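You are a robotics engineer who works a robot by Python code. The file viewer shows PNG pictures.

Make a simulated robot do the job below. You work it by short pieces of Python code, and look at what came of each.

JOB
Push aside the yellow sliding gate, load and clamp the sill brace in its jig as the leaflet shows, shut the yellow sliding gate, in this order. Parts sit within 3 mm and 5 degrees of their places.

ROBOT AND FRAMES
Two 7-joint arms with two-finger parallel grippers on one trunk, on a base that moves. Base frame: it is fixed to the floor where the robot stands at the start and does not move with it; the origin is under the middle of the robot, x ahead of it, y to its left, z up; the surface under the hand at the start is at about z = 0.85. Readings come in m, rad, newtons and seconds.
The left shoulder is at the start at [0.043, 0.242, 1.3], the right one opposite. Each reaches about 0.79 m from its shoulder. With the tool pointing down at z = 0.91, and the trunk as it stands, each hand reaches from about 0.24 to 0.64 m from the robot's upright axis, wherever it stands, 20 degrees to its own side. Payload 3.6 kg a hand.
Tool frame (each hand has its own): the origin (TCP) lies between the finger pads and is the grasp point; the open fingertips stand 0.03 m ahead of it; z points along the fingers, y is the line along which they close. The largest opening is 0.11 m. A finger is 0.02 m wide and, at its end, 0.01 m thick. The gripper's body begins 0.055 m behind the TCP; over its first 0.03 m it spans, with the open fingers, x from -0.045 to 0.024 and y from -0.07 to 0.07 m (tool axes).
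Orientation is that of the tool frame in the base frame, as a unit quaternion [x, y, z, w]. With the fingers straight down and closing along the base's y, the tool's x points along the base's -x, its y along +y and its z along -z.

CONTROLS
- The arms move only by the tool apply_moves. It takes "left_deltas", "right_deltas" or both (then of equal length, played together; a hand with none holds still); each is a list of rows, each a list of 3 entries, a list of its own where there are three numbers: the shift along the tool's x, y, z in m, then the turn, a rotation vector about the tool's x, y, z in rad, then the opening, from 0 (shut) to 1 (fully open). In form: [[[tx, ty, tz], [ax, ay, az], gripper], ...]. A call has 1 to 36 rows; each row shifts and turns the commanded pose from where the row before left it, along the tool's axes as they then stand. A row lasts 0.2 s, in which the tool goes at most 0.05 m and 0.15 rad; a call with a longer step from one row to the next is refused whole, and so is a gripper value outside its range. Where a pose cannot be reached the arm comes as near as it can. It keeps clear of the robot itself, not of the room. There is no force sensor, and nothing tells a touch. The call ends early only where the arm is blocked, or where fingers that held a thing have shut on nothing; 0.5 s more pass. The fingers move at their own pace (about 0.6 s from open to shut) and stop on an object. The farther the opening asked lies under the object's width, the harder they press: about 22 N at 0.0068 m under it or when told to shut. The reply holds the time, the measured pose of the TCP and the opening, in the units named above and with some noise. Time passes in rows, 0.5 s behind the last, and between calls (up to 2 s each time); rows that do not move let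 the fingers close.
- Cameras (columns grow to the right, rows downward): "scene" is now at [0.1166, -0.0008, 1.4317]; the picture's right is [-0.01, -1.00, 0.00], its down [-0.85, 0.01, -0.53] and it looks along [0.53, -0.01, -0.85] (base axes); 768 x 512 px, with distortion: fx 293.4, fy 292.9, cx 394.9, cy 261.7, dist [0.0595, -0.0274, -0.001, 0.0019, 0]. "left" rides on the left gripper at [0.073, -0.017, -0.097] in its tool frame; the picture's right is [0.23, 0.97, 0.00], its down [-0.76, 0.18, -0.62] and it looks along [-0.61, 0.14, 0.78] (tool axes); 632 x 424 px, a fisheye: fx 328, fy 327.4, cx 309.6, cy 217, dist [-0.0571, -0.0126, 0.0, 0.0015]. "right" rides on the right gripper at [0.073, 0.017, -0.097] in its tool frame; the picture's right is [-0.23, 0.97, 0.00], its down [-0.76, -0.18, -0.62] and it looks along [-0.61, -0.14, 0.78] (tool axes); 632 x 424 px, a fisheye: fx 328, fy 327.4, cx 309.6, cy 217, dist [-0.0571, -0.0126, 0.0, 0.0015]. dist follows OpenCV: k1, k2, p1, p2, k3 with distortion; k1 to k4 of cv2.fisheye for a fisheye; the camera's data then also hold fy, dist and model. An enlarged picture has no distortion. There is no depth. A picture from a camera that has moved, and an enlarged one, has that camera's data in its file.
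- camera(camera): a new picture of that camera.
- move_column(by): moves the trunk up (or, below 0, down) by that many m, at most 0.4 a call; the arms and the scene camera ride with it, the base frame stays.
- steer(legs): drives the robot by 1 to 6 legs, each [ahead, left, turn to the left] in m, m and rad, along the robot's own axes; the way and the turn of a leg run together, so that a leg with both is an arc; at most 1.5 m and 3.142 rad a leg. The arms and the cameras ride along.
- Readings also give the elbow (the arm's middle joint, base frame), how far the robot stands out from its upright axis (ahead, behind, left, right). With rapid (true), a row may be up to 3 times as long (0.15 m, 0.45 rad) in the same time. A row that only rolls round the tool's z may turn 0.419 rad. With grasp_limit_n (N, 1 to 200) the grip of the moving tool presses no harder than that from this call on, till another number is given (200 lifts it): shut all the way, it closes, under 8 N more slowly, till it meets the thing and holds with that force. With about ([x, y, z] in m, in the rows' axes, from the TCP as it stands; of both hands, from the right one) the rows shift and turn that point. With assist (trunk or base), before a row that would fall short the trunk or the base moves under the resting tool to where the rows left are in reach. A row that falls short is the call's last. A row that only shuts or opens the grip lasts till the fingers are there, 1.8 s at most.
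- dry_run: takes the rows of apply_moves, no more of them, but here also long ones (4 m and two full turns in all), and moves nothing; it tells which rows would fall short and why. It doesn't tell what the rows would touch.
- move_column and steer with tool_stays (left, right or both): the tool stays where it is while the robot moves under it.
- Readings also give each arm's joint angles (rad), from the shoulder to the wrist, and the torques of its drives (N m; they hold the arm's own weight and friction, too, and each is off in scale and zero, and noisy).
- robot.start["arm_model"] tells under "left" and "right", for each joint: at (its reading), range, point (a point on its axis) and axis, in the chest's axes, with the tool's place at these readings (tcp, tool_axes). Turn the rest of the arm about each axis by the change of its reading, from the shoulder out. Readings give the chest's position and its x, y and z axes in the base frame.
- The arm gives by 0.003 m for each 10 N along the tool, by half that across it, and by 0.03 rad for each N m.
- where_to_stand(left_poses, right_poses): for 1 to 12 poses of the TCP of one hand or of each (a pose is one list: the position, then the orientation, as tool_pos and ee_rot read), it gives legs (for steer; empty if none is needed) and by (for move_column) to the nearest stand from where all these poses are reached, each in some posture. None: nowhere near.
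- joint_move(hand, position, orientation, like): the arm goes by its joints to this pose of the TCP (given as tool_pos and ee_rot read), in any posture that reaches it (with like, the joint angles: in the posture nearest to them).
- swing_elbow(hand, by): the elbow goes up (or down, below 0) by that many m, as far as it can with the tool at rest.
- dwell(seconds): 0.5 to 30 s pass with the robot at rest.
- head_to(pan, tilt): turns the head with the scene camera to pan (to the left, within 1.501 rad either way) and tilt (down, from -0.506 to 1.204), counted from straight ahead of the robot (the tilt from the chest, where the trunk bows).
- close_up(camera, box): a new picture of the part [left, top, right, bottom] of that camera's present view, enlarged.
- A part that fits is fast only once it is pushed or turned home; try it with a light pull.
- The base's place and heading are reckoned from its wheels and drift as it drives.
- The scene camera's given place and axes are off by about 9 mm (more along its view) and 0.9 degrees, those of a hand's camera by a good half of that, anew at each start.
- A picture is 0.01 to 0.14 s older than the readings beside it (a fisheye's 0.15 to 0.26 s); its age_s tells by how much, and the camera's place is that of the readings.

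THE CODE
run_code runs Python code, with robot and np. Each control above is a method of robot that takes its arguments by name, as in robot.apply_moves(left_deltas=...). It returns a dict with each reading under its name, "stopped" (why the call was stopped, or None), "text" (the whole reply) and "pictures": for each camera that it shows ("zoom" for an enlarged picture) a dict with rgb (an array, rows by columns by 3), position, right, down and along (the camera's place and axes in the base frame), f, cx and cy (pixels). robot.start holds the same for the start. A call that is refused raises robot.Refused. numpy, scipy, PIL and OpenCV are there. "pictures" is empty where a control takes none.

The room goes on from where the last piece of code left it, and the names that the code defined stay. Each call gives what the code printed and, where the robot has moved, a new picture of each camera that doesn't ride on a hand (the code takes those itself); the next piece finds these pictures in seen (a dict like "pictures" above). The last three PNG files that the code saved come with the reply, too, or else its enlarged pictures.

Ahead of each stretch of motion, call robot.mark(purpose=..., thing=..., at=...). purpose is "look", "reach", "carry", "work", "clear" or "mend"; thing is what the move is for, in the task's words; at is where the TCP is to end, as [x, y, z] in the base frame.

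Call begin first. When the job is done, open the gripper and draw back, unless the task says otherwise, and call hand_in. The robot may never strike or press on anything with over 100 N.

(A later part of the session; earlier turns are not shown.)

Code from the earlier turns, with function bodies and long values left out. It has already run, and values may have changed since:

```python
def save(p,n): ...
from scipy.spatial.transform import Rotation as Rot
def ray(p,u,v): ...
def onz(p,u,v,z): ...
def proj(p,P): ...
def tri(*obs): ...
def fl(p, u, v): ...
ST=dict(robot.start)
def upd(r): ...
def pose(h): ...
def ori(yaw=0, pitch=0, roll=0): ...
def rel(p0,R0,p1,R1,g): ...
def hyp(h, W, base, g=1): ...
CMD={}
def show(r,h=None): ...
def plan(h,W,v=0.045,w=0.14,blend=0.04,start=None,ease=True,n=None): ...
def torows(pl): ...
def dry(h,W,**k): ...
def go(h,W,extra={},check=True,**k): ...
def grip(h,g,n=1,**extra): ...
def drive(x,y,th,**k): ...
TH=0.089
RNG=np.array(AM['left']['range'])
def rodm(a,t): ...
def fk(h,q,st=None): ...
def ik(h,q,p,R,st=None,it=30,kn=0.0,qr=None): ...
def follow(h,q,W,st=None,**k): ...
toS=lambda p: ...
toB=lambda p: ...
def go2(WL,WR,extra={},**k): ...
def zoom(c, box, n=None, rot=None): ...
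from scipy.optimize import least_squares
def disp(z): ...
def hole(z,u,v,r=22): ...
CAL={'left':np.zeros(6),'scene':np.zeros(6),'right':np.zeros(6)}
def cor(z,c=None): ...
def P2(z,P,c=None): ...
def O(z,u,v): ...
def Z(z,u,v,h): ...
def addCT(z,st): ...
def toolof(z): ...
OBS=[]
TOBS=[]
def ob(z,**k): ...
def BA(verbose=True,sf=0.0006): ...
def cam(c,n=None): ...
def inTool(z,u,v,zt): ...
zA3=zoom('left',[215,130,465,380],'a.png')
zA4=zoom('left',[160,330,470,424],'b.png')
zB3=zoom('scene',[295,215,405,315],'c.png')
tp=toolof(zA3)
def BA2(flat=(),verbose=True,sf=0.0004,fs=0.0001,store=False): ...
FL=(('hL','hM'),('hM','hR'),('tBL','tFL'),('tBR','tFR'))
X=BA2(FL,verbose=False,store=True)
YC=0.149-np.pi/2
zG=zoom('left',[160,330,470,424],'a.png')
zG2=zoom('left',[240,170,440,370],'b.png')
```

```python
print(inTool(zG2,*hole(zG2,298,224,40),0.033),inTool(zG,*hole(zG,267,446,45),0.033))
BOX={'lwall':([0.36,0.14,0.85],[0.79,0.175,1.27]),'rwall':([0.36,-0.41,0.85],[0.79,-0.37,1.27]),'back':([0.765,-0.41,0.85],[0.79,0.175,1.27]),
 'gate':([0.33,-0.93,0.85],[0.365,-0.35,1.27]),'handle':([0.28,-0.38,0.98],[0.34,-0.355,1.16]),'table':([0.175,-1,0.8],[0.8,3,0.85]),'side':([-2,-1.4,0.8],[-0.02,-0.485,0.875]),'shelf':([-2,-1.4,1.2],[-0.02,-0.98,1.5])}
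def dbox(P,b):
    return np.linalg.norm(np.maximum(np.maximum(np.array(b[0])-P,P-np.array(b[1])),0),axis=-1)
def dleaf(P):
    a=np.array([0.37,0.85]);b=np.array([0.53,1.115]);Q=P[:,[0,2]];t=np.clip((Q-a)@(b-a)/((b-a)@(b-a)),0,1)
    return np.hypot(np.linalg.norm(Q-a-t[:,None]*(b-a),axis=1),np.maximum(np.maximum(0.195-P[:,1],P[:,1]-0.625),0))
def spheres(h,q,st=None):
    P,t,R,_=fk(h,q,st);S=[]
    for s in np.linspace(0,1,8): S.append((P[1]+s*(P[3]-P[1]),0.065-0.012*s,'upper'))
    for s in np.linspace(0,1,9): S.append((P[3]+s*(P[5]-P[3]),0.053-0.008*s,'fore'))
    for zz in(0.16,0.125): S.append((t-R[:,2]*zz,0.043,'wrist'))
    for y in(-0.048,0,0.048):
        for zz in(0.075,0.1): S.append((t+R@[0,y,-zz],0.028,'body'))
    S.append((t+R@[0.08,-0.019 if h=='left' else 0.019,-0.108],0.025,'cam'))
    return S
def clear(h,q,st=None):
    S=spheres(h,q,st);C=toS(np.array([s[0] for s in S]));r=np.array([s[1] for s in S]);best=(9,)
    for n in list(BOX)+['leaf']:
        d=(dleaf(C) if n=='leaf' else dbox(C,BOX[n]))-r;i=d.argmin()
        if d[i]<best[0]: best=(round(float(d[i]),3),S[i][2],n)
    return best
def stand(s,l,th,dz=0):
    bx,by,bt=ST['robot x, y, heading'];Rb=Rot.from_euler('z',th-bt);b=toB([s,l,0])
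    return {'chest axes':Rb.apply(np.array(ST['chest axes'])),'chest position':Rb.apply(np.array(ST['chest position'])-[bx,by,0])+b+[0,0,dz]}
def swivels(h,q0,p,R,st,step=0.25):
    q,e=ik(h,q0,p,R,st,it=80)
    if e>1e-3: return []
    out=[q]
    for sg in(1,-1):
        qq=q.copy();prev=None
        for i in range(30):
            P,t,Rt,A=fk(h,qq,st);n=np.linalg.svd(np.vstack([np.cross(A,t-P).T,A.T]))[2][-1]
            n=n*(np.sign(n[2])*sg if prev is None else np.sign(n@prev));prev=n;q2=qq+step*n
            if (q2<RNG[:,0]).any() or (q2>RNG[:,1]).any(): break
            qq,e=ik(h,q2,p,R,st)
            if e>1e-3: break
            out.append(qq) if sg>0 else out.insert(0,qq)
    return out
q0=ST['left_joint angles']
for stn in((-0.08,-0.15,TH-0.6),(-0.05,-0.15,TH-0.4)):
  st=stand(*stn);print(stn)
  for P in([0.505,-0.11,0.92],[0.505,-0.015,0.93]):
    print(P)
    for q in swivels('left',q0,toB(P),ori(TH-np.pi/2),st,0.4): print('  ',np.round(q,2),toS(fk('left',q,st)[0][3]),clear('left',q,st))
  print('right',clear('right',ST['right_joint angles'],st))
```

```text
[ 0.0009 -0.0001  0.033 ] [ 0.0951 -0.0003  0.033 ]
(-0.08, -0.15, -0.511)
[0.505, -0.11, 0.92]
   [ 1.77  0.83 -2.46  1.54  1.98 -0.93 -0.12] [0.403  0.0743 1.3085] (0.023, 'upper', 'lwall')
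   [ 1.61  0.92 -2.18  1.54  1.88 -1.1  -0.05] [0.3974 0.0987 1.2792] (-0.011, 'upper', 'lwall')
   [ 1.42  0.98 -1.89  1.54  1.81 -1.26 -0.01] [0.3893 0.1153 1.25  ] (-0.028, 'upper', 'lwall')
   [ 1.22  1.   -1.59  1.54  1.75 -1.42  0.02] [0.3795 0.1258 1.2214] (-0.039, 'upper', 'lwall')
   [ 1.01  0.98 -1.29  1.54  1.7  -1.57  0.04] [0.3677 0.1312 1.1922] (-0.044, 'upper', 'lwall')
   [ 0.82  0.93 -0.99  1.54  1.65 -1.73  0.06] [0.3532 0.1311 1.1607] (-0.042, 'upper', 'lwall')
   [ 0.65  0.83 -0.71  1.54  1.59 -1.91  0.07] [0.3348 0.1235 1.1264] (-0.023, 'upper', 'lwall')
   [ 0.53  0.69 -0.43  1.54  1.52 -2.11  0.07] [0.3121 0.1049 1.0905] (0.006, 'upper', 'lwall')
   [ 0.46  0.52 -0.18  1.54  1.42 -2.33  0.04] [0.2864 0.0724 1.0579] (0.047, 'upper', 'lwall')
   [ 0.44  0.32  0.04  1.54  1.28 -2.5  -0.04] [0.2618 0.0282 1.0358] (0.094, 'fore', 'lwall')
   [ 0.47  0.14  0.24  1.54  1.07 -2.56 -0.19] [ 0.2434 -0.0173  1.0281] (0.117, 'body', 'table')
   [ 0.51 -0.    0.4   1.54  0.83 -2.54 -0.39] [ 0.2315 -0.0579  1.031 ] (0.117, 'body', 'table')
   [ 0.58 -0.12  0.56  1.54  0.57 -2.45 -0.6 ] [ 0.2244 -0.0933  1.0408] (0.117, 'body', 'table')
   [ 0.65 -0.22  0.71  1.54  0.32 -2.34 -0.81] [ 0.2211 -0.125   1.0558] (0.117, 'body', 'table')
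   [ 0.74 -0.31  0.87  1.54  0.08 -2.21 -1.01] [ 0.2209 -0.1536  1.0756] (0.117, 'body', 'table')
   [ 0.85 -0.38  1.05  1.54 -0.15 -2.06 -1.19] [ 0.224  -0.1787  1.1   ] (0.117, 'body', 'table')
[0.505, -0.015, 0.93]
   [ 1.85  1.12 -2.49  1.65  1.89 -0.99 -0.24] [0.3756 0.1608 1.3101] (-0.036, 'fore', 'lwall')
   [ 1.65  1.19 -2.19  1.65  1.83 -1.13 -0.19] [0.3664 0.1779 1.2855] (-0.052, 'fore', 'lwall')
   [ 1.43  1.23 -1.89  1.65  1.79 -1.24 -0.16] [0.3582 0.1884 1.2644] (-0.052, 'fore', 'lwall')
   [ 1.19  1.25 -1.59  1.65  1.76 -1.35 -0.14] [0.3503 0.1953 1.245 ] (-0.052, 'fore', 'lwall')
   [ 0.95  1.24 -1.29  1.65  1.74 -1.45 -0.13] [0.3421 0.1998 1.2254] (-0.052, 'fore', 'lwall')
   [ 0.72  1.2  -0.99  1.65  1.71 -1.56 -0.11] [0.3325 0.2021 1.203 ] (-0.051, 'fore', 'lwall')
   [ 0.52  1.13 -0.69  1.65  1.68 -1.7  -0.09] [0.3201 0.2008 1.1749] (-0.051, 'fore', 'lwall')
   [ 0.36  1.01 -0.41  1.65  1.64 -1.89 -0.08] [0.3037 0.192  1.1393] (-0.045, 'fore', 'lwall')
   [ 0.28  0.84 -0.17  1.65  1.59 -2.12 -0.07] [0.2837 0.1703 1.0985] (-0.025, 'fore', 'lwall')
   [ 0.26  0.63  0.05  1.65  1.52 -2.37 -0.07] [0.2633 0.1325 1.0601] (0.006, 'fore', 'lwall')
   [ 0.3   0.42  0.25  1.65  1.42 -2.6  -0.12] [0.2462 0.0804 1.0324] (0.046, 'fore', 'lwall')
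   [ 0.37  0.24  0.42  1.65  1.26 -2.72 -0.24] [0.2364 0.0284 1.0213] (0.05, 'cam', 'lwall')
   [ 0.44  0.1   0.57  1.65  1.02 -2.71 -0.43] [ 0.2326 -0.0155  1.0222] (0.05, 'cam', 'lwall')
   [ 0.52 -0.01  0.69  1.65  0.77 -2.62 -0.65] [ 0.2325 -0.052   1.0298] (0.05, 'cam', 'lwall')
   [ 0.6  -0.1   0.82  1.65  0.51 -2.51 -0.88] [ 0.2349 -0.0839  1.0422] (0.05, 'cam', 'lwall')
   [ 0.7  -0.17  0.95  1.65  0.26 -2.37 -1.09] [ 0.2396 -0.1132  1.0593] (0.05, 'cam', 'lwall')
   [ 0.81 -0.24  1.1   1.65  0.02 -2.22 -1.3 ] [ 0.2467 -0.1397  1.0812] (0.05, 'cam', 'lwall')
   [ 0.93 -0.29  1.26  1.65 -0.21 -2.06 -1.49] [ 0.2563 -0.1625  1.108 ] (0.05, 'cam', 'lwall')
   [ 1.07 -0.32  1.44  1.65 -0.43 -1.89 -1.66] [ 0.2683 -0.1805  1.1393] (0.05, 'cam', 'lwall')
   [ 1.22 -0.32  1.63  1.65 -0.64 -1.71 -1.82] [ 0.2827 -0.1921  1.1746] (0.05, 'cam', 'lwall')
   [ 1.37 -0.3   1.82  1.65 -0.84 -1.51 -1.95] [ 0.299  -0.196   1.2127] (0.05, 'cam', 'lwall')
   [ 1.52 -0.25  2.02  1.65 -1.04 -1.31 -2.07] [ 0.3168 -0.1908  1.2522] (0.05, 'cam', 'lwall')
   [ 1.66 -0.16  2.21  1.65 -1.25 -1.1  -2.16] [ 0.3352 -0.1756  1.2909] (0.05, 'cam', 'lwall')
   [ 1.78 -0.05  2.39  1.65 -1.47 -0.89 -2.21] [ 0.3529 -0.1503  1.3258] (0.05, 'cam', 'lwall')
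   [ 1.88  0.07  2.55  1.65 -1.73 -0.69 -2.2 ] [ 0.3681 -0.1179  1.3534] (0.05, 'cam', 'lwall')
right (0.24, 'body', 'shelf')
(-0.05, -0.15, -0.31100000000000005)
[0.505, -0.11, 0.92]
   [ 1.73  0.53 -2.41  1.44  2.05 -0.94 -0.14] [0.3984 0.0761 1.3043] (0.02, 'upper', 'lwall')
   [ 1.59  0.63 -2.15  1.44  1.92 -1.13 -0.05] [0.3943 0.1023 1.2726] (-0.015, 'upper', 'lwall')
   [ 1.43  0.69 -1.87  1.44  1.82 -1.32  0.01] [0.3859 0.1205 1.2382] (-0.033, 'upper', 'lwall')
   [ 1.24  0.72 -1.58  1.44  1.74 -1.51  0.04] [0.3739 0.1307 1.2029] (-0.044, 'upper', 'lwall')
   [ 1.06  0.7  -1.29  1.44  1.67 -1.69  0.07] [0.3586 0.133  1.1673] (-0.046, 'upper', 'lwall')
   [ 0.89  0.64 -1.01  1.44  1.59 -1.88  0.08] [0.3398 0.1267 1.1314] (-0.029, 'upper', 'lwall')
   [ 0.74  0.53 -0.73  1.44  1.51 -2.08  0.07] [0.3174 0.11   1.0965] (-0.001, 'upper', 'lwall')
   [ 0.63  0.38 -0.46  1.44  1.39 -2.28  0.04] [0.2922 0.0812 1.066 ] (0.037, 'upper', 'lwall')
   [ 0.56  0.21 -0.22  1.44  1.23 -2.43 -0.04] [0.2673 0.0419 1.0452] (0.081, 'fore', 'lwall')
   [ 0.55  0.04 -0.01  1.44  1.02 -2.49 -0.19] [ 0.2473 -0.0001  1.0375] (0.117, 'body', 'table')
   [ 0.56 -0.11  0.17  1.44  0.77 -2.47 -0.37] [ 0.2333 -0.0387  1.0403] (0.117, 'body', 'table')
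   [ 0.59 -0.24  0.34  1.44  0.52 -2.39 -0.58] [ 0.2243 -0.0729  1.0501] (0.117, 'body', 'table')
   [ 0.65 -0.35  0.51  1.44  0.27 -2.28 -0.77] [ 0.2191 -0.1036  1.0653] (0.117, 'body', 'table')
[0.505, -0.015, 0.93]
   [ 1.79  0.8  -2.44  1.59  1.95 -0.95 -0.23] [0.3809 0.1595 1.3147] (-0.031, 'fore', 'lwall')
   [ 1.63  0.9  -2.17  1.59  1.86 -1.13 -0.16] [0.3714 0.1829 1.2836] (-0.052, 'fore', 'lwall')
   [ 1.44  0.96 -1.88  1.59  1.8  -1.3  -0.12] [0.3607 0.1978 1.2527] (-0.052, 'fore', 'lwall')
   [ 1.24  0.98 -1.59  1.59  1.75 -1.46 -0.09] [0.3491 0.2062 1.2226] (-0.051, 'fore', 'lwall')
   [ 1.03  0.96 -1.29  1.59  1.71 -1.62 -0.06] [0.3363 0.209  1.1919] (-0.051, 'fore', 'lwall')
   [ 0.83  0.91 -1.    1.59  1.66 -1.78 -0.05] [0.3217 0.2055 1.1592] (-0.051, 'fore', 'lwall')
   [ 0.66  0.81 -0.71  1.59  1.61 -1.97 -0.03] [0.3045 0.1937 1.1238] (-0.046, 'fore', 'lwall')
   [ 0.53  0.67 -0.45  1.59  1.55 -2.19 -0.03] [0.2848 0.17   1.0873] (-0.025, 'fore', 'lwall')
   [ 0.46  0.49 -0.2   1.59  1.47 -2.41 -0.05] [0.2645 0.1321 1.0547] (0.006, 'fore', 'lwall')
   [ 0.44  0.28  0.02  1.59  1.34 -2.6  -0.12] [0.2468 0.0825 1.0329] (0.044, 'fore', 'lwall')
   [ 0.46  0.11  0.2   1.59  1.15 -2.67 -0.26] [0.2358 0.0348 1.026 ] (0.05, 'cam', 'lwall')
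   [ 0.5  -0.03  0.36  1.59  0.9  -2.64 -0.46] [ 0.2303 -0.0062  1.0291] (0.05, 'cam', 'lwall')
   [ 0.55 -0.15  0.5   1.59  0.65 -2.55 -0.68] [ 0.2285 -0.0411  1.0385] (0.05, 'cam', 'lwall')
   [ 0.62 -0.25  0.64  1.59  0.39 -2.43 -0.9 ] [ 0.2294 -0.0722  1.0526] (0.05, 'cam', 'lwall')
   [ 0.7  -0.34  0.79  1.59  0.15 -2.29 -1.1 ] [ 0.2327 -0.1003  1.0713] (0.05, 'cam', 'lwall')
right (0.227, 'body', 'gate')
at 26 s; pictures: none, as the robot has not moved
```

```python
def curstand():
    bx,by,bt=ST['robot x, y, heading'];s=toS([bx,by,0]);return np.array([s[0],s[1],bt])
def simdrive(q,a,b,n=10):
    for f in np.linspace(0,1,n+1):
        st=stand(*(np.array(a)*(1-f)+f*np.array(b)))
        print('  ',round(f,2),toS(fk('left',q,st)[1]),clear('left',q,st),clear('right',ST['right_joint angles'],st),toS(fk('right',ST['right_joint angles'],st)[1]))
SJ=(-0.10,-0.15,-0.42)
st=stand(*SJ)
RJ=ori(0.105-np.pi/2)
sw=swivels('left',q0,toB([0.34,-0.11,0.99]),RJ,st,0.3)
for q in sw:
    o=follow('left',q,[(toB([0.505,-0.11,0.99]),RJ,0),(toB([0.505,-0.11,0.92]),RJ,0)],st)
    print(np.round(q,2),toS(fk('left',q,st)[0][3]),min(clear('left',a[0],st) for a in o),max(a[1] for a in o)<1e-3,np.round(o[-1][0],2))
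simdrive(sw[-2],curstand(),SJ)
```

```text
[ 2.01  0.8  -2.49  2.13  1.73 -1.04  0.49] [0.3551 0.1135 1.3632] (0.018, 'upper', 'lwall') True [ 1.68  0.68 -2.34  1.33  2.1  -1.01 -0.23]
[ 1.88  0.89 -2.31  2.13  1.73 -1.21  0.52] [0.3536 0.1357 1.3323] (0.0, 'upper', 'lwall') True [ 1.6   0.73 -2.18  1.33  2.02 -1.11 -0.18]
[ 1.72  0.96 -2.11  2.13  1.74 -1.36  0.55] [0.3497 0.1517 1.3031] (-0.023, 'fore', 'lwall') True [ 1.5   0.77 -2.    1.33  1.94 -1.22 -0.14]
[ 1.56  1.   -1.91  2.13  1.74 -1.49  0.57] [0.3441 0.163  1.276 ] (-0.044, 'upper', 'lwall') True [ 1.39  0.8  -1.81  1.33  1.87 -1.33 -0.1 ]
[ 1.38  1.03 -1.7   2.13  1.75 -1.62  0.59] [0.3373 0.1707 1.2504] (-0.043, 'upper', 'lwall') True [ 1.26  0.81 -1.6   1.33  1.8  -1.45 -0.07]
[ 1.21  1.03 -1.49  2.13  1.77 -1.74  0.61] [0.3293 0.1756 1.2255] (-0.037, 'upper', 'lwall') True [ 1.13  0.8  -1.39  1.33  1.74 -1.57 -0.05]
[ 1.03  1.01 -1.29  2.13  1.78 -1.87  0.63] [0.3198 0.178  1.2003] (-0.029, 'fore', 'lwall') True [ 1.01  0.78 -1.17  1.33  1.68 -1.69 -0.04]
[ 0.87  0.98 -1.08  2.13  1.8  -2.    0.66] [0.3084 0.1776 1.174 ] (-0.021, 'fore', 'lwall') True [ 0.88  0.73 -0.94  1.33  1.61 -1.82 -0.03]
[ 0.72  0.92 -0.89  2.13  1.83 -2.16  0.7 ] [0.2946 0.1739 1.1463] (-0.008, 'fore', 'lwall') True [ 0.78  0.65 -0.72  1.33  1.53 -1.96 -0.03]
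[ 0.59  0.84 -0.72  2.13  1.87 -2.33  0.75] [0.2784 0.1659 1.118 ] (0.009, 'fore', 'lwall') True [ 0.69  0.55 -0.5   1.33  1.44 -2.11 -0.04]
[ 0.49  0.75 -0.58  2.13  1.93 -2.53  0.82] [0.2608 0.154  1.0916] (0.031, 'fore', 'lwall') True [ 0.63  0.41 -0.27  1.33  1.31 -2.26 -0.09]
[ 0.42  0.66 -0.47  2.13  2.03 -2.74  0.92] [0.245  0.1406 1.0708] (0.052, 'fore', 'lwall') True [ 0.6   0.27 -0.07  1.33  1.16 -2.36 -0.16]
   0.0 [0.2159 0.2928 0.99  ] (0.141, 'fore', 'lwall') (0.115, 'body', 'handle') [ 0.1663 -0.3855  1.1302]
   0.1 [0.2329 0.2545 0.99  ] (0.104, 'body', 'lwall') (0.129, 'body', 'handle') [ 0.1493 -0.4204  1.1302]
   0.2 [0.2489 0.2156 0.99  ] (0.062, 'body', 'lwall') (0.145, 'body', 'handle') [ 0.1315 -0.4543  1.1302]
   0.3 [0.264  0.1762 0.99  ] (0.026, 'body', 'lwall') (0.167, 'body', 'handle') [ 0.1131 -0.4869  1.1302]
   0.4 [0.278  0.1364 0.99  ] (0.008, 'body', 'lwall') (0.193, 'body', 'handle') [ 0.094  -0.5184  1.1302]
   0.5 [0.291  0.0961 0.99  ] (0.011, 'body', 'lwall') (0.221, 'body', 'handle') [ 0.0744 -0.5486  1.1302]
   0.6 [0.303  0.0554 0.99  ] (0.045, 'fore', 'lwall') (0.25, 'body', 'handle') [ 0.0543 -0.5776  1.1302]
   0.7 [0.3139 0.0144 0.99  ] (0.048, 'fore', 'lwall') (0.273, 'body', 'gate') [ 0.0337 -0.6053  1.1302]
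   0.8 [ 0.3237 -0.0268  0.99  ] (0.048, 'fore', 'lwall') (0.285, 'body', 'shelf') [ 0.0128 -0.6318  1.1302]
   0.9 [ 0.3324 -0.0683  0.99  ] (0.047, 'fore', 'lwall') (0.262, 'body', 'shelf') [-0.0084 -0.6569  1.1302]
   1.0 [ 0.34   -0.1099  0.99  ] (0.039, 'fore', 'lwall') (0.24, 'body', 'shelf') [-0.0299 -0.6807  1.1302]
at 26 s; pictures: none, as the robot has not moved
```

```python
sw=swivels('left',q0,toB([0.29,-0.17,0.96]),RJ,st,0.15)
for q in sw[-5:]:
    o=follow('left',q,[(toB([0.42,-0.13,1.0]),RJ,0),(toB([0.505,-0.11,1.0]),RJ,0),(toB([0.505,-0.11,0.92]),RJ,0)],st)
    print(np.round(q,2),toS(fk('left',q,st)[0][3]),min(clear('left',a[0],st) for a in o),max(a[1] for a in o)<1e-3,np.round(o[-1][0],2))
simdrive(sw[-2],curstand(),SJ)
qc=sw[-2];_,pc,Rc,_=fk('left',qc);Rc=Rot.from_matrix(Rc)
dry('left',[([0.21,0.47,0.96],None,None),(pc,Rc,None)])
```

```text
[ 0.61  0.64 -0.89  2.11  1.75 -2.37  0.93] [0.2731 0.1115 1.0849] (0.009, 'upper', 'lwall') True [ 0.69  0.54 -0.5   1.33  1.44 -2.11 -0.04]
[ 0.55  0.6  -0.82  2.11  1.78 -2.47  0.95] [0.2603 0.107  1.0715] (0.02, 'upper', 'lwall') True [ 0.65  0.47 -0.37  1.33  1.37 -2.2  -0.06]
[ 0.5   0.55 -0.74  2.11  1.8  -2.58  0.98] [0.2475 0.1015 1.0592] (0.032, 'upper', 'lwall') True [ 0.62  0.38 -0.23  1.33  1.28 -2.28 -0.1 ]
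[ 0.45  0.51 -0.68  2.11  1.84 -2.68  1.02] [0.235  0.0954 1.0484] (0.045, 'upper', 'lwall') True [ 0.6   0.28 -0.08  1.33  1.17 -2.35 -0.16]
[ 0.42  0.47 -0.63  2.11  1.89 -2.79  1.06] [0.2239 0.0893 1.0397] (0.055, 'upper', 'lwall') True [ 0.6   0.25 -0.04  1.33  1.13 -2.37 -0.18]
   0.0 [0.201  0.2161 0.96  ] (0.106, 'body', 'lwall') (0.115, 'body', 'handle') [ 0.1663 -0.3855  1.1302]
   0.1 [0.2141 0.1786 0.96  ] (0.078, 'body', 'lwall') (0.129, 'body', 'handle') [ 0.1493 -0.4204  1.1302]
   0.2 [0.2264 0.1408 0.96  ] (0.062, 'body', 'lwall') (0.145, 'body', 'handle') [ 0.1315 -0.4543  1.1302]
   0.3 [0.2377 0.1026 0.96  ] (0.052, 'body', 'lwall') (0.167, 'body', 'handle') [ 0.1131 -0.4869  1.1302]
   0.4 [0.2481 0.0642 0.96  ] (0.062, 'body', 'lwall') (0.193, 'body', 'handle') [ 0.094  -0.5184  1.1302]
   0.5 [0.2575 0.0255 0.96  ] (0.088, 'body', 'lwall') (0.221, 'body', 'handle') [ 0.0744 -0.5486  1.1302]
   0.6 [ 0.266  -0.0134  0.96  ] (0.099, 'fore', 'lwall') (0.25, 'body', 'handle') [ 0.0543 -0.5776  1.1302]
   0.7 [ 0.2734 -0.0525  0.96  ] (0.099, 'fore', 'lwall') (0.273, 'body', 'gate') [ 0.0337 -0.6053  1.1302]
   0.8 [ 0.2799 -0.0916  0.96  ] (0.095, 'fore', 'lwall') (0.285, 'body', 'shelf') [ 0.0128 -0.6318  1.1302]
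   0.9 [ 0.2855 -0.1308  0.96  ] (0.088, 'fore', 'lwall') (0.262, 'body', 'shelf') [-0.0084 -0.6569  1.1302]
   1.0 [ 0.29 -0.17  0.96] (0.08, 'upper', 'lwall') (0.24, 'body', 'shelf') [-0.0299 -0.6807  1.1302]
8 rows: every row is in reach
at 26 s; pictures: scene
```

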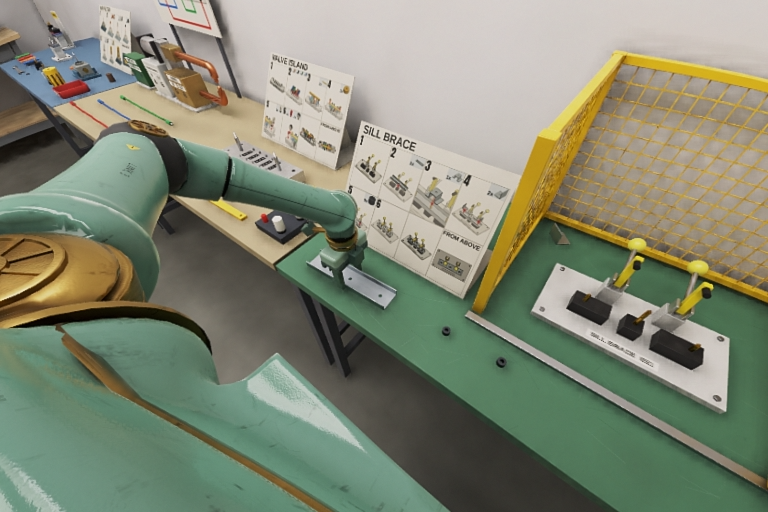

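```python
robot.mark(purpose='carry',thing='sill brace channel',at=[0.512,-0.065,0.922])
go('left',[([0.21,0.465,0.96],None,None),(pc,Rc,None)])
r=show(robot.swing_elbow(hand='left',by=float(1.046-ST['left_elbow'][2])),'left')
print(clear('left',ST['left_joint angles'],stand(*SJ)))
def driveS(s,l,th,**k):
    b=toB([s,l,0]);return drive(b[0],b[1],th,**k)
if clear('left',ST['left_joint angles'],stand(*SJ))[0]>0.05:
    r=driveS(*SJ)
L3=cam('left','a.png')
```

```text
t 27.7 stopped None base [-0.154, 0.0324, 0.082] chest [-0.1289, 0.0349, 1.3007]
  left [0.181, 0.2343, 0.9586] yaw,pitch,roll [-0.9631 -0.0009  0.0018] gap 0.0559 elbow [0.0982, 0.4882, 1.2532] 
    q [1.491, 0.761, -1.944, 2.115, 1.637, -1.461, 0.815] tq [14.76, 0.61, 6.75, 1.69, -0.13, 0.01, 0.06]
  err [ 0.      0.0012 -0.0014] [ 0.0018 -0.0009  0.0007]
t 29.5 stopped None base [-0.154, 0.0324, 0.082] chest [-0.129, 0.0339, 1.3022]
  left [0.1801, 0.2348, 0.9572] yaw,pitch,roll [-0.9604 -0.0009  0.0018] gap 0.0559 elbow [-0.0114, 0.4312, 1.0536] 
    q [0.457, 0.536, -0.703, 2.115, 1.806, -2.621, 0.981] tq [12.69, 1.16, 4.34, 4.93, -0.12, -0.12, 0.13]
(0.075, 'upper', 'lwall')
t 31.6 stopped None base [-0.0866, -0.1536, -0.425] chest [-0.0647, -0.1653, 1.3013]
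  left [0.3013, -0.1396, 0.9577] yaw,pitch,roll [-1.4689  0.0015  0.0013] gap 0.0559 elbow [0.2277, 0.1231, 1.0528] 
    q [0.461, 0.536, -0.707, 2.115, 1.805, -2.62, 0.981] tq [12.61, 1.42, 4.22, 4.88, -0.01, -0.16, 0.14]
  right [0.0274, -0.6785, 1.1287] yaw,pitch,roll [-0.4132  0.3011  0.0016] gap 0.0541 elbow [-0.3108, -0.6563, 1.3306] 
    q [1.216, 1.82, -1.175, 2.335, -2.086, 1.463, -3.007] tq [3.3, 6.77, 7.41, -2.66, -0.36, -0.27, 0.12]
at 32 s; pictures: scene, a.png
```

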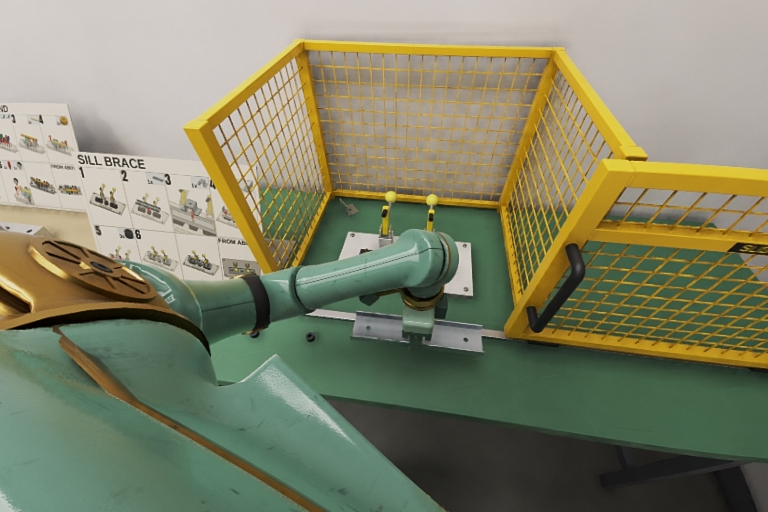

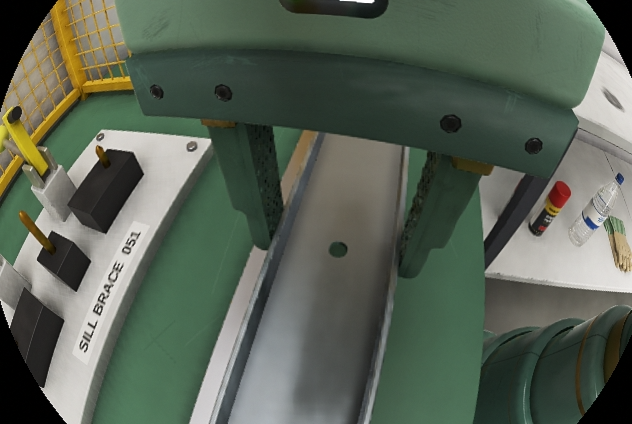

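```python
def zoomP(c,P,size,n=None):
    p=cam(c);u,v=P2(p,P)[0];W,H=(768,512) if c=='scene' else (632,424)
    hw=size/2;hh=hw*(2/3 if c=='scene' else 1)
    u=np.clip(u,4,W-4);v=np.clip(v,4,H-4);hw2=min(hw,u,W-u);hh2=min(hh,v,H-v)
    return zoom(c,[u-hw2,v-hh2,u+hw2,v+hh2],n)
j1=zoom('left',[0,120,130,290],'a.png');addCT(j1,ST)
js1=zoom('scene',[330,180,490,310],'b.png')
go('left',[(toB([0.43,-0.11,1.0]),RJ,None)])
print(clear('left',ST['left_joint angles']))
L4=cam('left','c.png');addCT(L4,ST)
```

```text
t 33.8 stopped None base [-0.0866, -0.1533, -0.425] chest [-0.0651, -0.1635, 1.3021]
  left [0.4379, -0.0693, 1.0002] yaw,pitch,roll [-1.4689  0.0015  0.0013] gap 0.0559 elbow [0.278, 0.1603, 1.1162] 
    q [0.679, 0.735, -0.59, 1.813, 1.881, -2.423, 0.515] tq [16.22, 4.34, 6.13, 3.65, -0.17, -0.08, 0.05]
  err [-0.0002  0.002   0.0002] [-0.0013 -0.0015 -0.0031]
(0.009, 'fore', 'lwall')
at 34 s; pictures: scene, a.png, b.png, c.png
```

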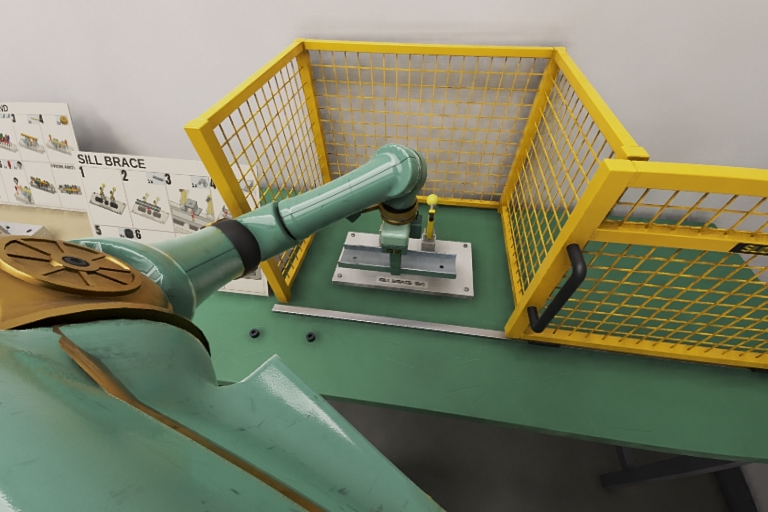

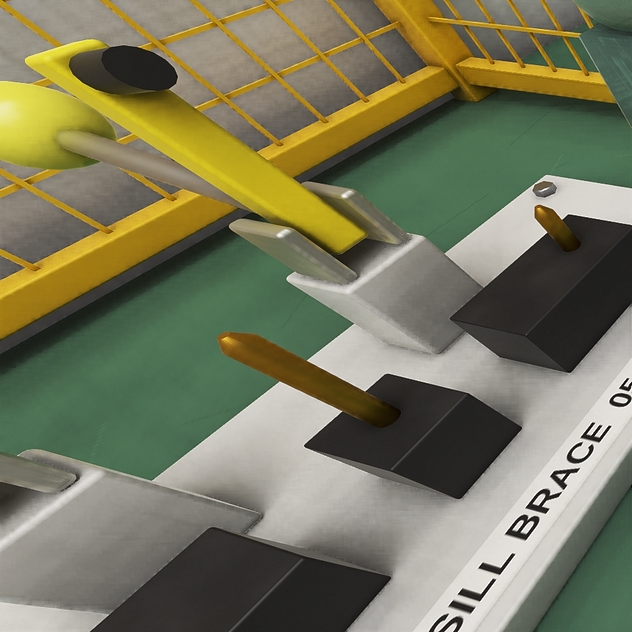

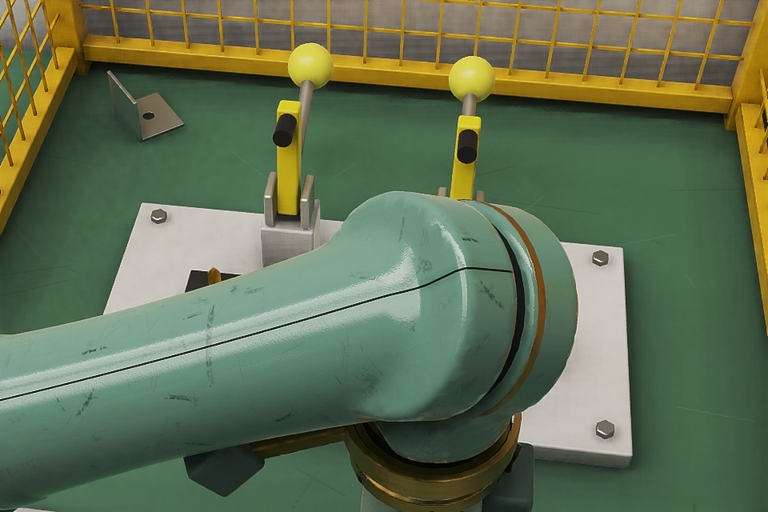

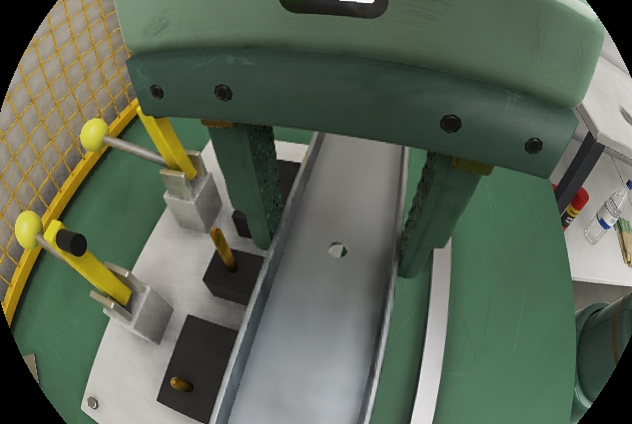

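```python
j2=zoom('left',[150,190,290,330],'a.png')
j3=zoom('left',[80,290,240,424],'b.png')
js2=zoom('scene',[170,110,350,320],'c.png')
def ikw(h,q,p,R,st=None,it=30,m=0.5,kn=0.5):
    q=np.array(q,float)
    for _ in range(2):
        P,t,Rt,A=fk(h,q,st);n=np.linalg.svd(np.vstack([np.cross(A,t-P).T,A.T]))[2][-1]
        g=np.maximum(RNG[:,0]+m-q,0)-np.maximum(q-RNG[:,1]+m,0)
        q,e=ik(h,q+kn*n*(n@g),p,R,st)
    return q,e
def follow(h,q,W,st=None,**k):
    _,t,Rt,_=fk(h,q,st);out=[]
    for p,R,g in plan(h,W,start=(t,Rot.from_matrix(Rt)))[1]:
        q,e=ikw(h,q,p,R,st,**k);out.append((q,e))
    return out
for m,kn in((0.5,0),(0.3,1),(0.5,0.5),(0.5,1),(0.7,0.5)):
    o=follow('left',[0.461,0.536,-0.707,2.115,1.805,-2.62,0.981],[(toB([0.43,-0.11,1.0]),RJ,None)],m=m,kn=kn);print(m,kn,o[-1][0],min(a[0][5] for a in o))
print(ST['left_joint angles'])
```

```text
0.5 0 [ 0.6021  0.6143 -0.4316  1.8012  1.923  -2.6513  0.6018] -2.6512671134020227
0.3 1 [ 0.6258  0.653  -0.4831  1.8012  1.9008 -2.568   0.5665] -2.574645385607991
0.5 0.5 [ 0.6964  0.7412 -0.6185  1.8012  1.8691 -2.3881  0.502 ] -2.5044088402834195
0.5 1 [ 0.7065  0.7515 -0.6363  1.8012  1.8666 -2.3674  0.4954] -2.4284859798731815
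0.7 0.5 [ 0.7976  0.826  -0.7865  1.8011  1.8539 -2.2121  0.4491] -2.4211685486664116
[0.679, 0.735, -0.59, 1.813, 1.881, -2.423, 0.515]
at 34 s; pictures: a.png, b.png, c.png
```

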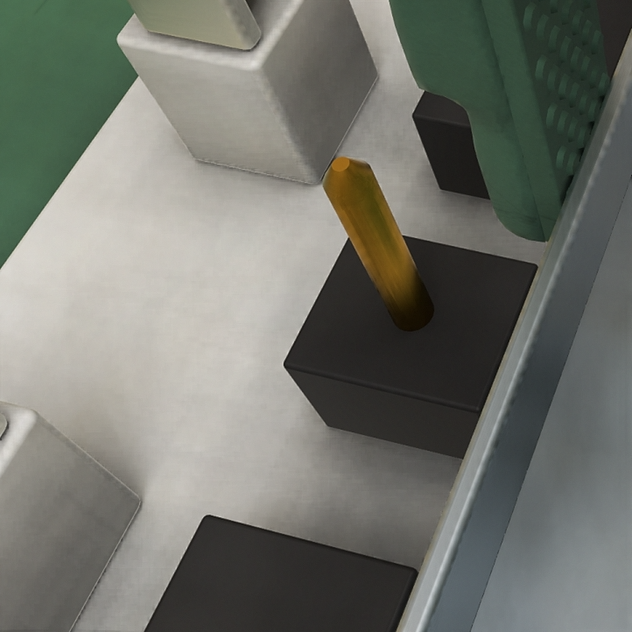

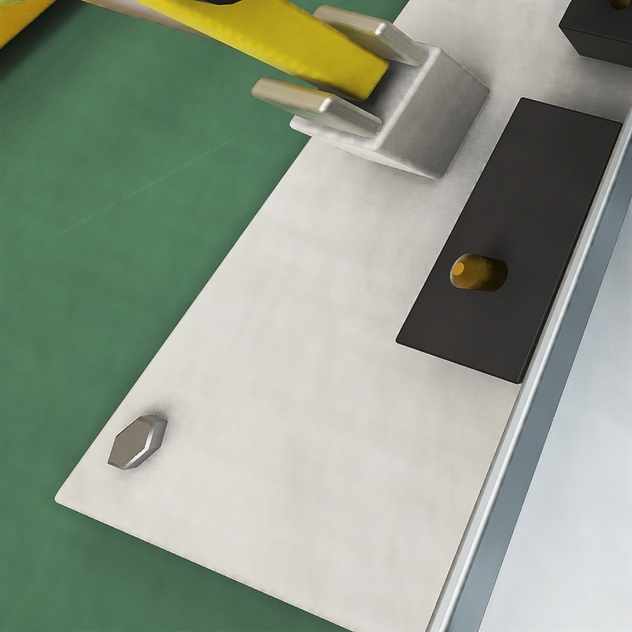

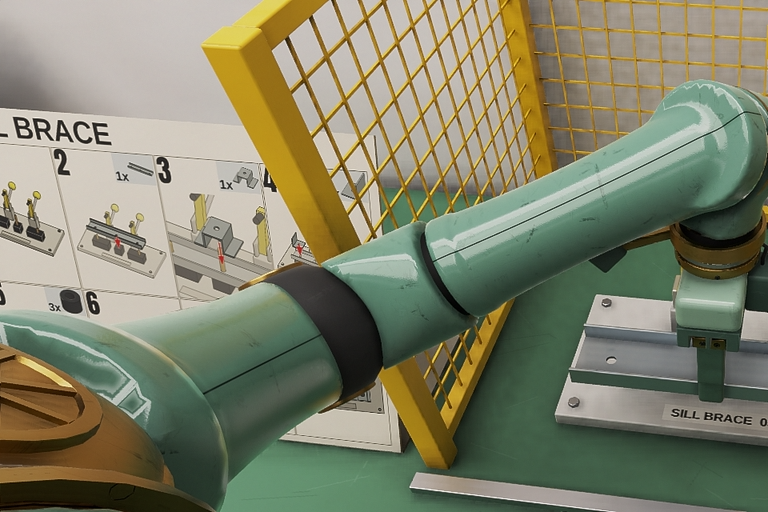

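```python
ikw.__defaults__=(None,30,0.45,0.7)
P,t,_,_=fk('left',ST['left_joint angles']);c=cor(js2)
for X_,a,b in((P[3],(308,263),(382,378)),((P[3]+P[5])/2,(545,172),(575,262))):
    d=np.linalg.norm(X_-c['position']);print(P2(js2,X_),d*np.linalg.norm(ray(c,*a)[1]-ray(c,*b)[1]))
print('post foot',toS(Z(js2,449,469,0.85)),toS(Z(js2,425,466,0.85)),'backleft',toS(Z(js1,87,74,0.85)),'backright',toS(Z(js1,727,128,0.85)))
pMt,e=tri(O(j1,221,340),O(j2,341,164));print('pMt',pMt,e)
pLt,e=tri(O(js1,214,269),O(j3,458,269));print('pLt',pLt,e)
for n,a,b in(('Mblk backleft',O(j1,304,445),O(j2,285,364)),('Mblk frontleft',O(j1,391,470),O(j2,478,409)),('Mblk frontright',O(j1,469,393),O(j2,538,264)),('Lblk BR',O(j1,213,527),O(j2,206,516)),('Lblk FR',O(j1,302,559),O(j2,417,569)),('pMb',O(j1,385,415),O(j2,412,310)),('bBL',O(js1,159,214),O(j3,131,443))):
    print(n,*tri(a,b))
print('pRt',Z(j1,538,206,pLt[2]),'pLb',Z(j3,487,273,0.887),'pRb',Z(j1,570,245,0.887))
for dz in(0,0.1):
    st=stand(*curstand(),dz=dz);q,e=ik('left',ST['left_joint angles'],*CMD['left'],st)
    o=follow('left',q,[(toB([0.505,-0.11,0.985]),RJ,0),(toB([0.505,-0.11,0.92]),RJ,0)],st)
    print(dz,[clear('left',a[0],st)[0] for a in o],o[-1])
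```

```text
[[308.637  335.6575]] 0.0844199878801142
[[516.1775 238.6934]] 0.059173019559204454
post foot [0.3647 0.1484 0.85  ] [0.3647 0.1731 0.85  ] backleft [0.7744 0.1504 0.85  ] backright [ 0.7776 -0.3767  0.85  ]
pMt [ 0.5137 -0.0694  0.9472] [0.0006, 0.0006]
pLt [0.506  0.0249 0.9175] [0.0008, 0.0008]
Mblk backleft [ 0.5321 -0.0527  0.8962] [0.0001, 0.0001]
Mblk frontleft [ 0.494  -0.0565  0.8955] [0.0003, 0.0003]
Mblk frontright [ 0.4969 -0.0878  0.895 ] [0.0001, 0.0001]
Lblk BR [ 0.5298 -0.0241  0.8955] [0.0001, 0.0001]
Lblk FR [ 0.4903 -0.0276  0.8965] [0.0005, 0.0005]
pMb [ 0.5147 -0.0702  0.8973] [0.0002, 0.0002]
bBL [0.603  0.1014 0.8578] [0.0004, 0.0004]
pRt [ 0.5276 -0.1667  0.9175] pLb [0.5119 0.0249 0.887 ] pRb [ 0.5382 -0.1706  0.887 ]
0 [0.013, 0.019, 0.03, 0.042, 0.046] (array([ 0.6788,  0.5065, -0.4475,  1.3126,  1.4016, -2.1398, -0.0522]), np.float64(1.904594988387095e-08))
0.1 [0.057, 0.057, 0.063, 0.071, 0.076] (array([ 0.652 ,  0.3964, -0.4627,  0.9852,  1.1012, -1.7308, -0.3777]), np.float64(1.404968795654628e-07))
at 34 s; pictures: none, as the robot has not moved
```

```python
def spheres(h,q,st=None):
    P,t,R,_=fk(h,q,st);S=[]
    for s in np.linspace(0,1,8): S.append((P[1]+s*(P[3]-P[1]),0.062-0.014*s,'upper'))
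    for s,r in zip(np.linspace(0,1,9),(.048,.044,.04,.037,.036,.036,.037,.04,.042)): S.append((P[3]+s*(P[5]-P[3]),r,'fore'))
    for zz in(0.16,0.125): S.append((t-R[:,2]*zz,0.04,'wrist'))
    for y in(-0.048,0,0.048):
        for zz in(0.075,0.1): S.append((t+R@[0,y,-zz],0.028,'body'))
    S.append((t+R@[0.08,-0.019 if h=='left' else 0.019,-0.108],0.025,'cam'))
    return S
def yawof(a,b): return np.arctan2(b[0]-a[0],a[1]-b[1])  # a left, b right
ys=[yawof(Z(j3,55,497,0.866),Z(j2,139,75,0.866)),yawof(Z(j3,55,497,0.866),Z(j3,310,139,0.866)),yawof(Z(j3,396,341,0.8957),Z(j2,349,238,0.8957)),yawof(Z(j3,487,273,0.8957),Z(j2,412,310,0.8957))]
print(ys,Z(j3,487,273,0.8957),Z(j2,412,310,0.8957))
zh=zoom('left',[240,170,440,370]);hM=inTool(zh,*hole(zh,298,224,40),0.033)
zh=zoom('left',[160,330,470,424]);hL=inTool(zh,*hole(zh,267,446,45),0.033);print(hM,hL)
YJ=float(np.mean(ys));RJ=ori(YJ-np.pi/2)
PM=np.array([0.5142,-0.0697,0.8957])
tgt=np.array([PM[0],PM[1],0.947+0.009])-RJ.apply(hM)
go('left',[(tgt,RJ,None)],v=0.03)
j4=zoom('left',[290,200,390,300],'a.png');addCT(j4,ST)
j5=zoom('left',[100,300,470,424],'b.png')
js3=zoom('scene',[335,190,475,300],'c.png')
print(toolof(j4)[0]-tgt)
```

```text
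[np.float64(0.09863239030374225), np.float64(0.09825078722320911), np.float64(0.10005862371730911), np.float64(0.07688093971672084)] [0.5081 0.0242 0.8957] [ 0.5154 -0.0706  0.8957]
[0.0009 0.0002 0.033 ] [ 0.0973 -0.0008  0.033 ]
t 35.1 stopped None base [-0.0867, -0.1533, -0.425] chest [-0.0641, -0.1643, 1.3019]
  left [0.5156, -0.0704, 0.9881] yaw,pitch,roll [-1.4802 -0.004   0.0044] gap 0.0559 elbow [0.2972, 0.109, 1.1145] 
    q [0.787, 0.572, -0.496, 1.428, 1.674, -2.382, 0.183] tq [18.02, 4.85, 5.23, 5.07, -0.17, -0.04, 0.14]
  err [ 0.0015  0.0002 -0.0009] [ 0.0044 -0.004  -0.0029]
[0.0008 0.0006 0.    ]
at 35 s; pictures: scene, a.png, b.png, c.png
```

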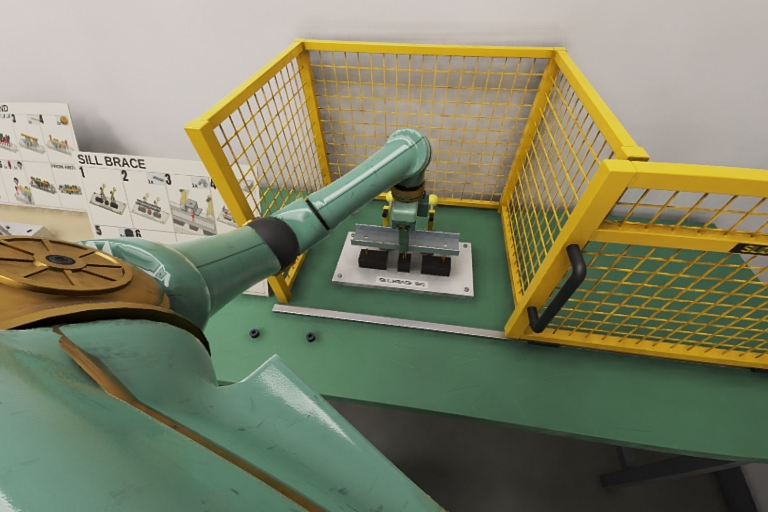

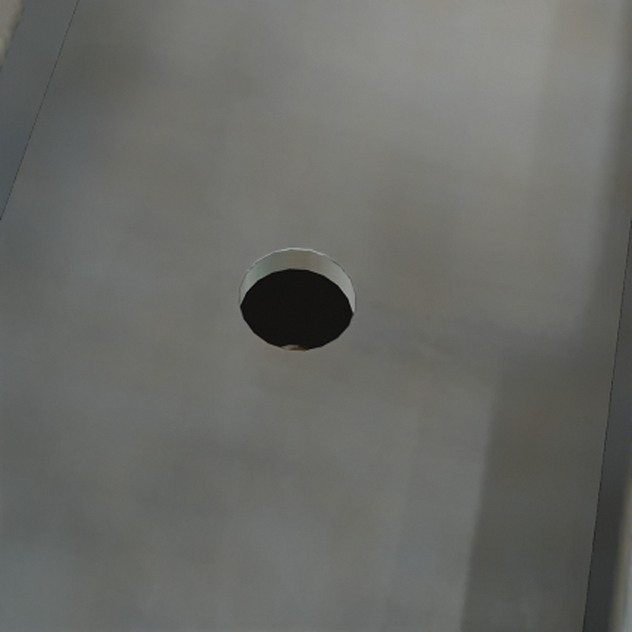

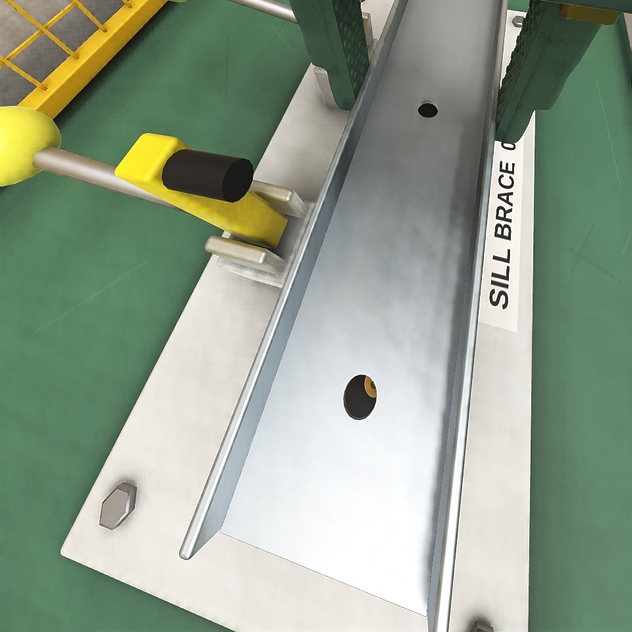

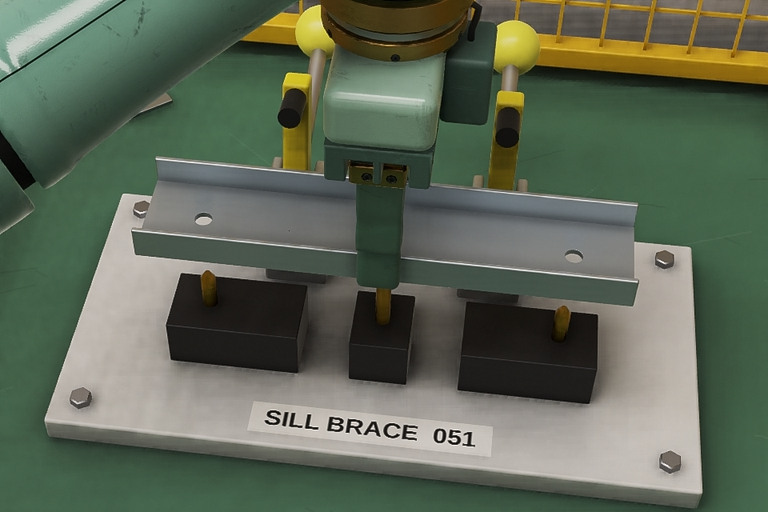

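```python
pt,Rt=toolof(j4)
hM=inTool(j4,297,299,0.033);hL=inTool(j5,360,397,0.033);print(hM,hL,pt+Rt.apply(hM),pt+Rt.apply(hL))
print('pinL',Z(j5,373,385,0.919),tri(O(j5,373,385),O(j3,458,269)),tri(O(j5,373,385),O(j3,458,269),O(js3,207,271)))
print('pinM',Z(j4,293,361,0.947),P2(j4,pMt))
a,b,c=Z(js3,209,303,0.8957),Z(js3,383,321,0.8957),Z(js3,560,338,0.8957);print('scene pins',a,b,c,yawof(a,c))
a,c=Z(js3,204,218,0.956),Z(js3,574,256,0.956);print('scene holes',a,c,yawof(a,c))
print('plate',yawof(Z(j5,531,630,0.866),Z(j5,535,112,0.866)),tri(O(j5,116,508),O(j3,131,443)))
```

```text
[ 0.0007 -0.      0.033 ] [ 0.0952 -0.0004  0.033 ] [ 0.5149 -0.0693  0.956 ] [0.5059 0.0247 0.9562]
pinL [0.5056 0.0251 0.919 ] (array([0.5056, 0.0245, 0.9195]), [0.0005, 0.0005]) (array([0.5056, 0.0251, 0.9187]), [0.0001, 0.001, 0.001])
pinM [ 0.5148 -0.0688  0.947 ] [[307.9508 357.9722]]
scene pins [0.5026 0.0258 0.8957] [ 0.5115 -0.0695  0.8957] [ 0.5213 -0.1642  0.8957] 0.09786721977883979
scene holes [0.5074 0.0254 0.956 ] [ 0.5238 -0.1635  0.956 ] 0.08619469523954677
plate 0.1021344725588744 (array([0.5905, 0.0948, 0.8742]), [0.0001, 0.0001])
at 35 s; pictures: none, as the robot has not moved
```

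```python
RJ=Rot.from_euler('z',0.003)*RJ
t2=tgt+[0,0.0002,0];t2[2]=0.934
go('left',[(t2,RJ,None)],v=0.01)
j6=zoom('left',[100,300,470,424],'b.png');addCT(j6,ST)
js4=zoom('scene',[335,210,475,300],'c.png')
print(toolof(j6)[0]-t2)
```

```text
t 37.1 stopped None base [-0.0866, -0.1533, -0.425] chest [-0.0642, -0.1644, 1.3019]
  left [0.515, -0.0714, 0.9334] yaw,pitch,roll [-1.4732 -0.0015 -0.0013] gap 0.0559 elbow [0.2837, 0.1035, 1.0916] 
    q [0.714, 0.524, -0.485, 1.33, 1.459, -2.173, -0.009] tq [18.99, 5.31, 5.05, 5.53, -0.32, -0.13, 0.1]
  err [ 0.0009 -0.001  -0.0006] [0.0013 0.0015 0.0011]
[-0.      0.0001 -0.0025]
at 37 s; pictures: scene, b.png, c.png
```

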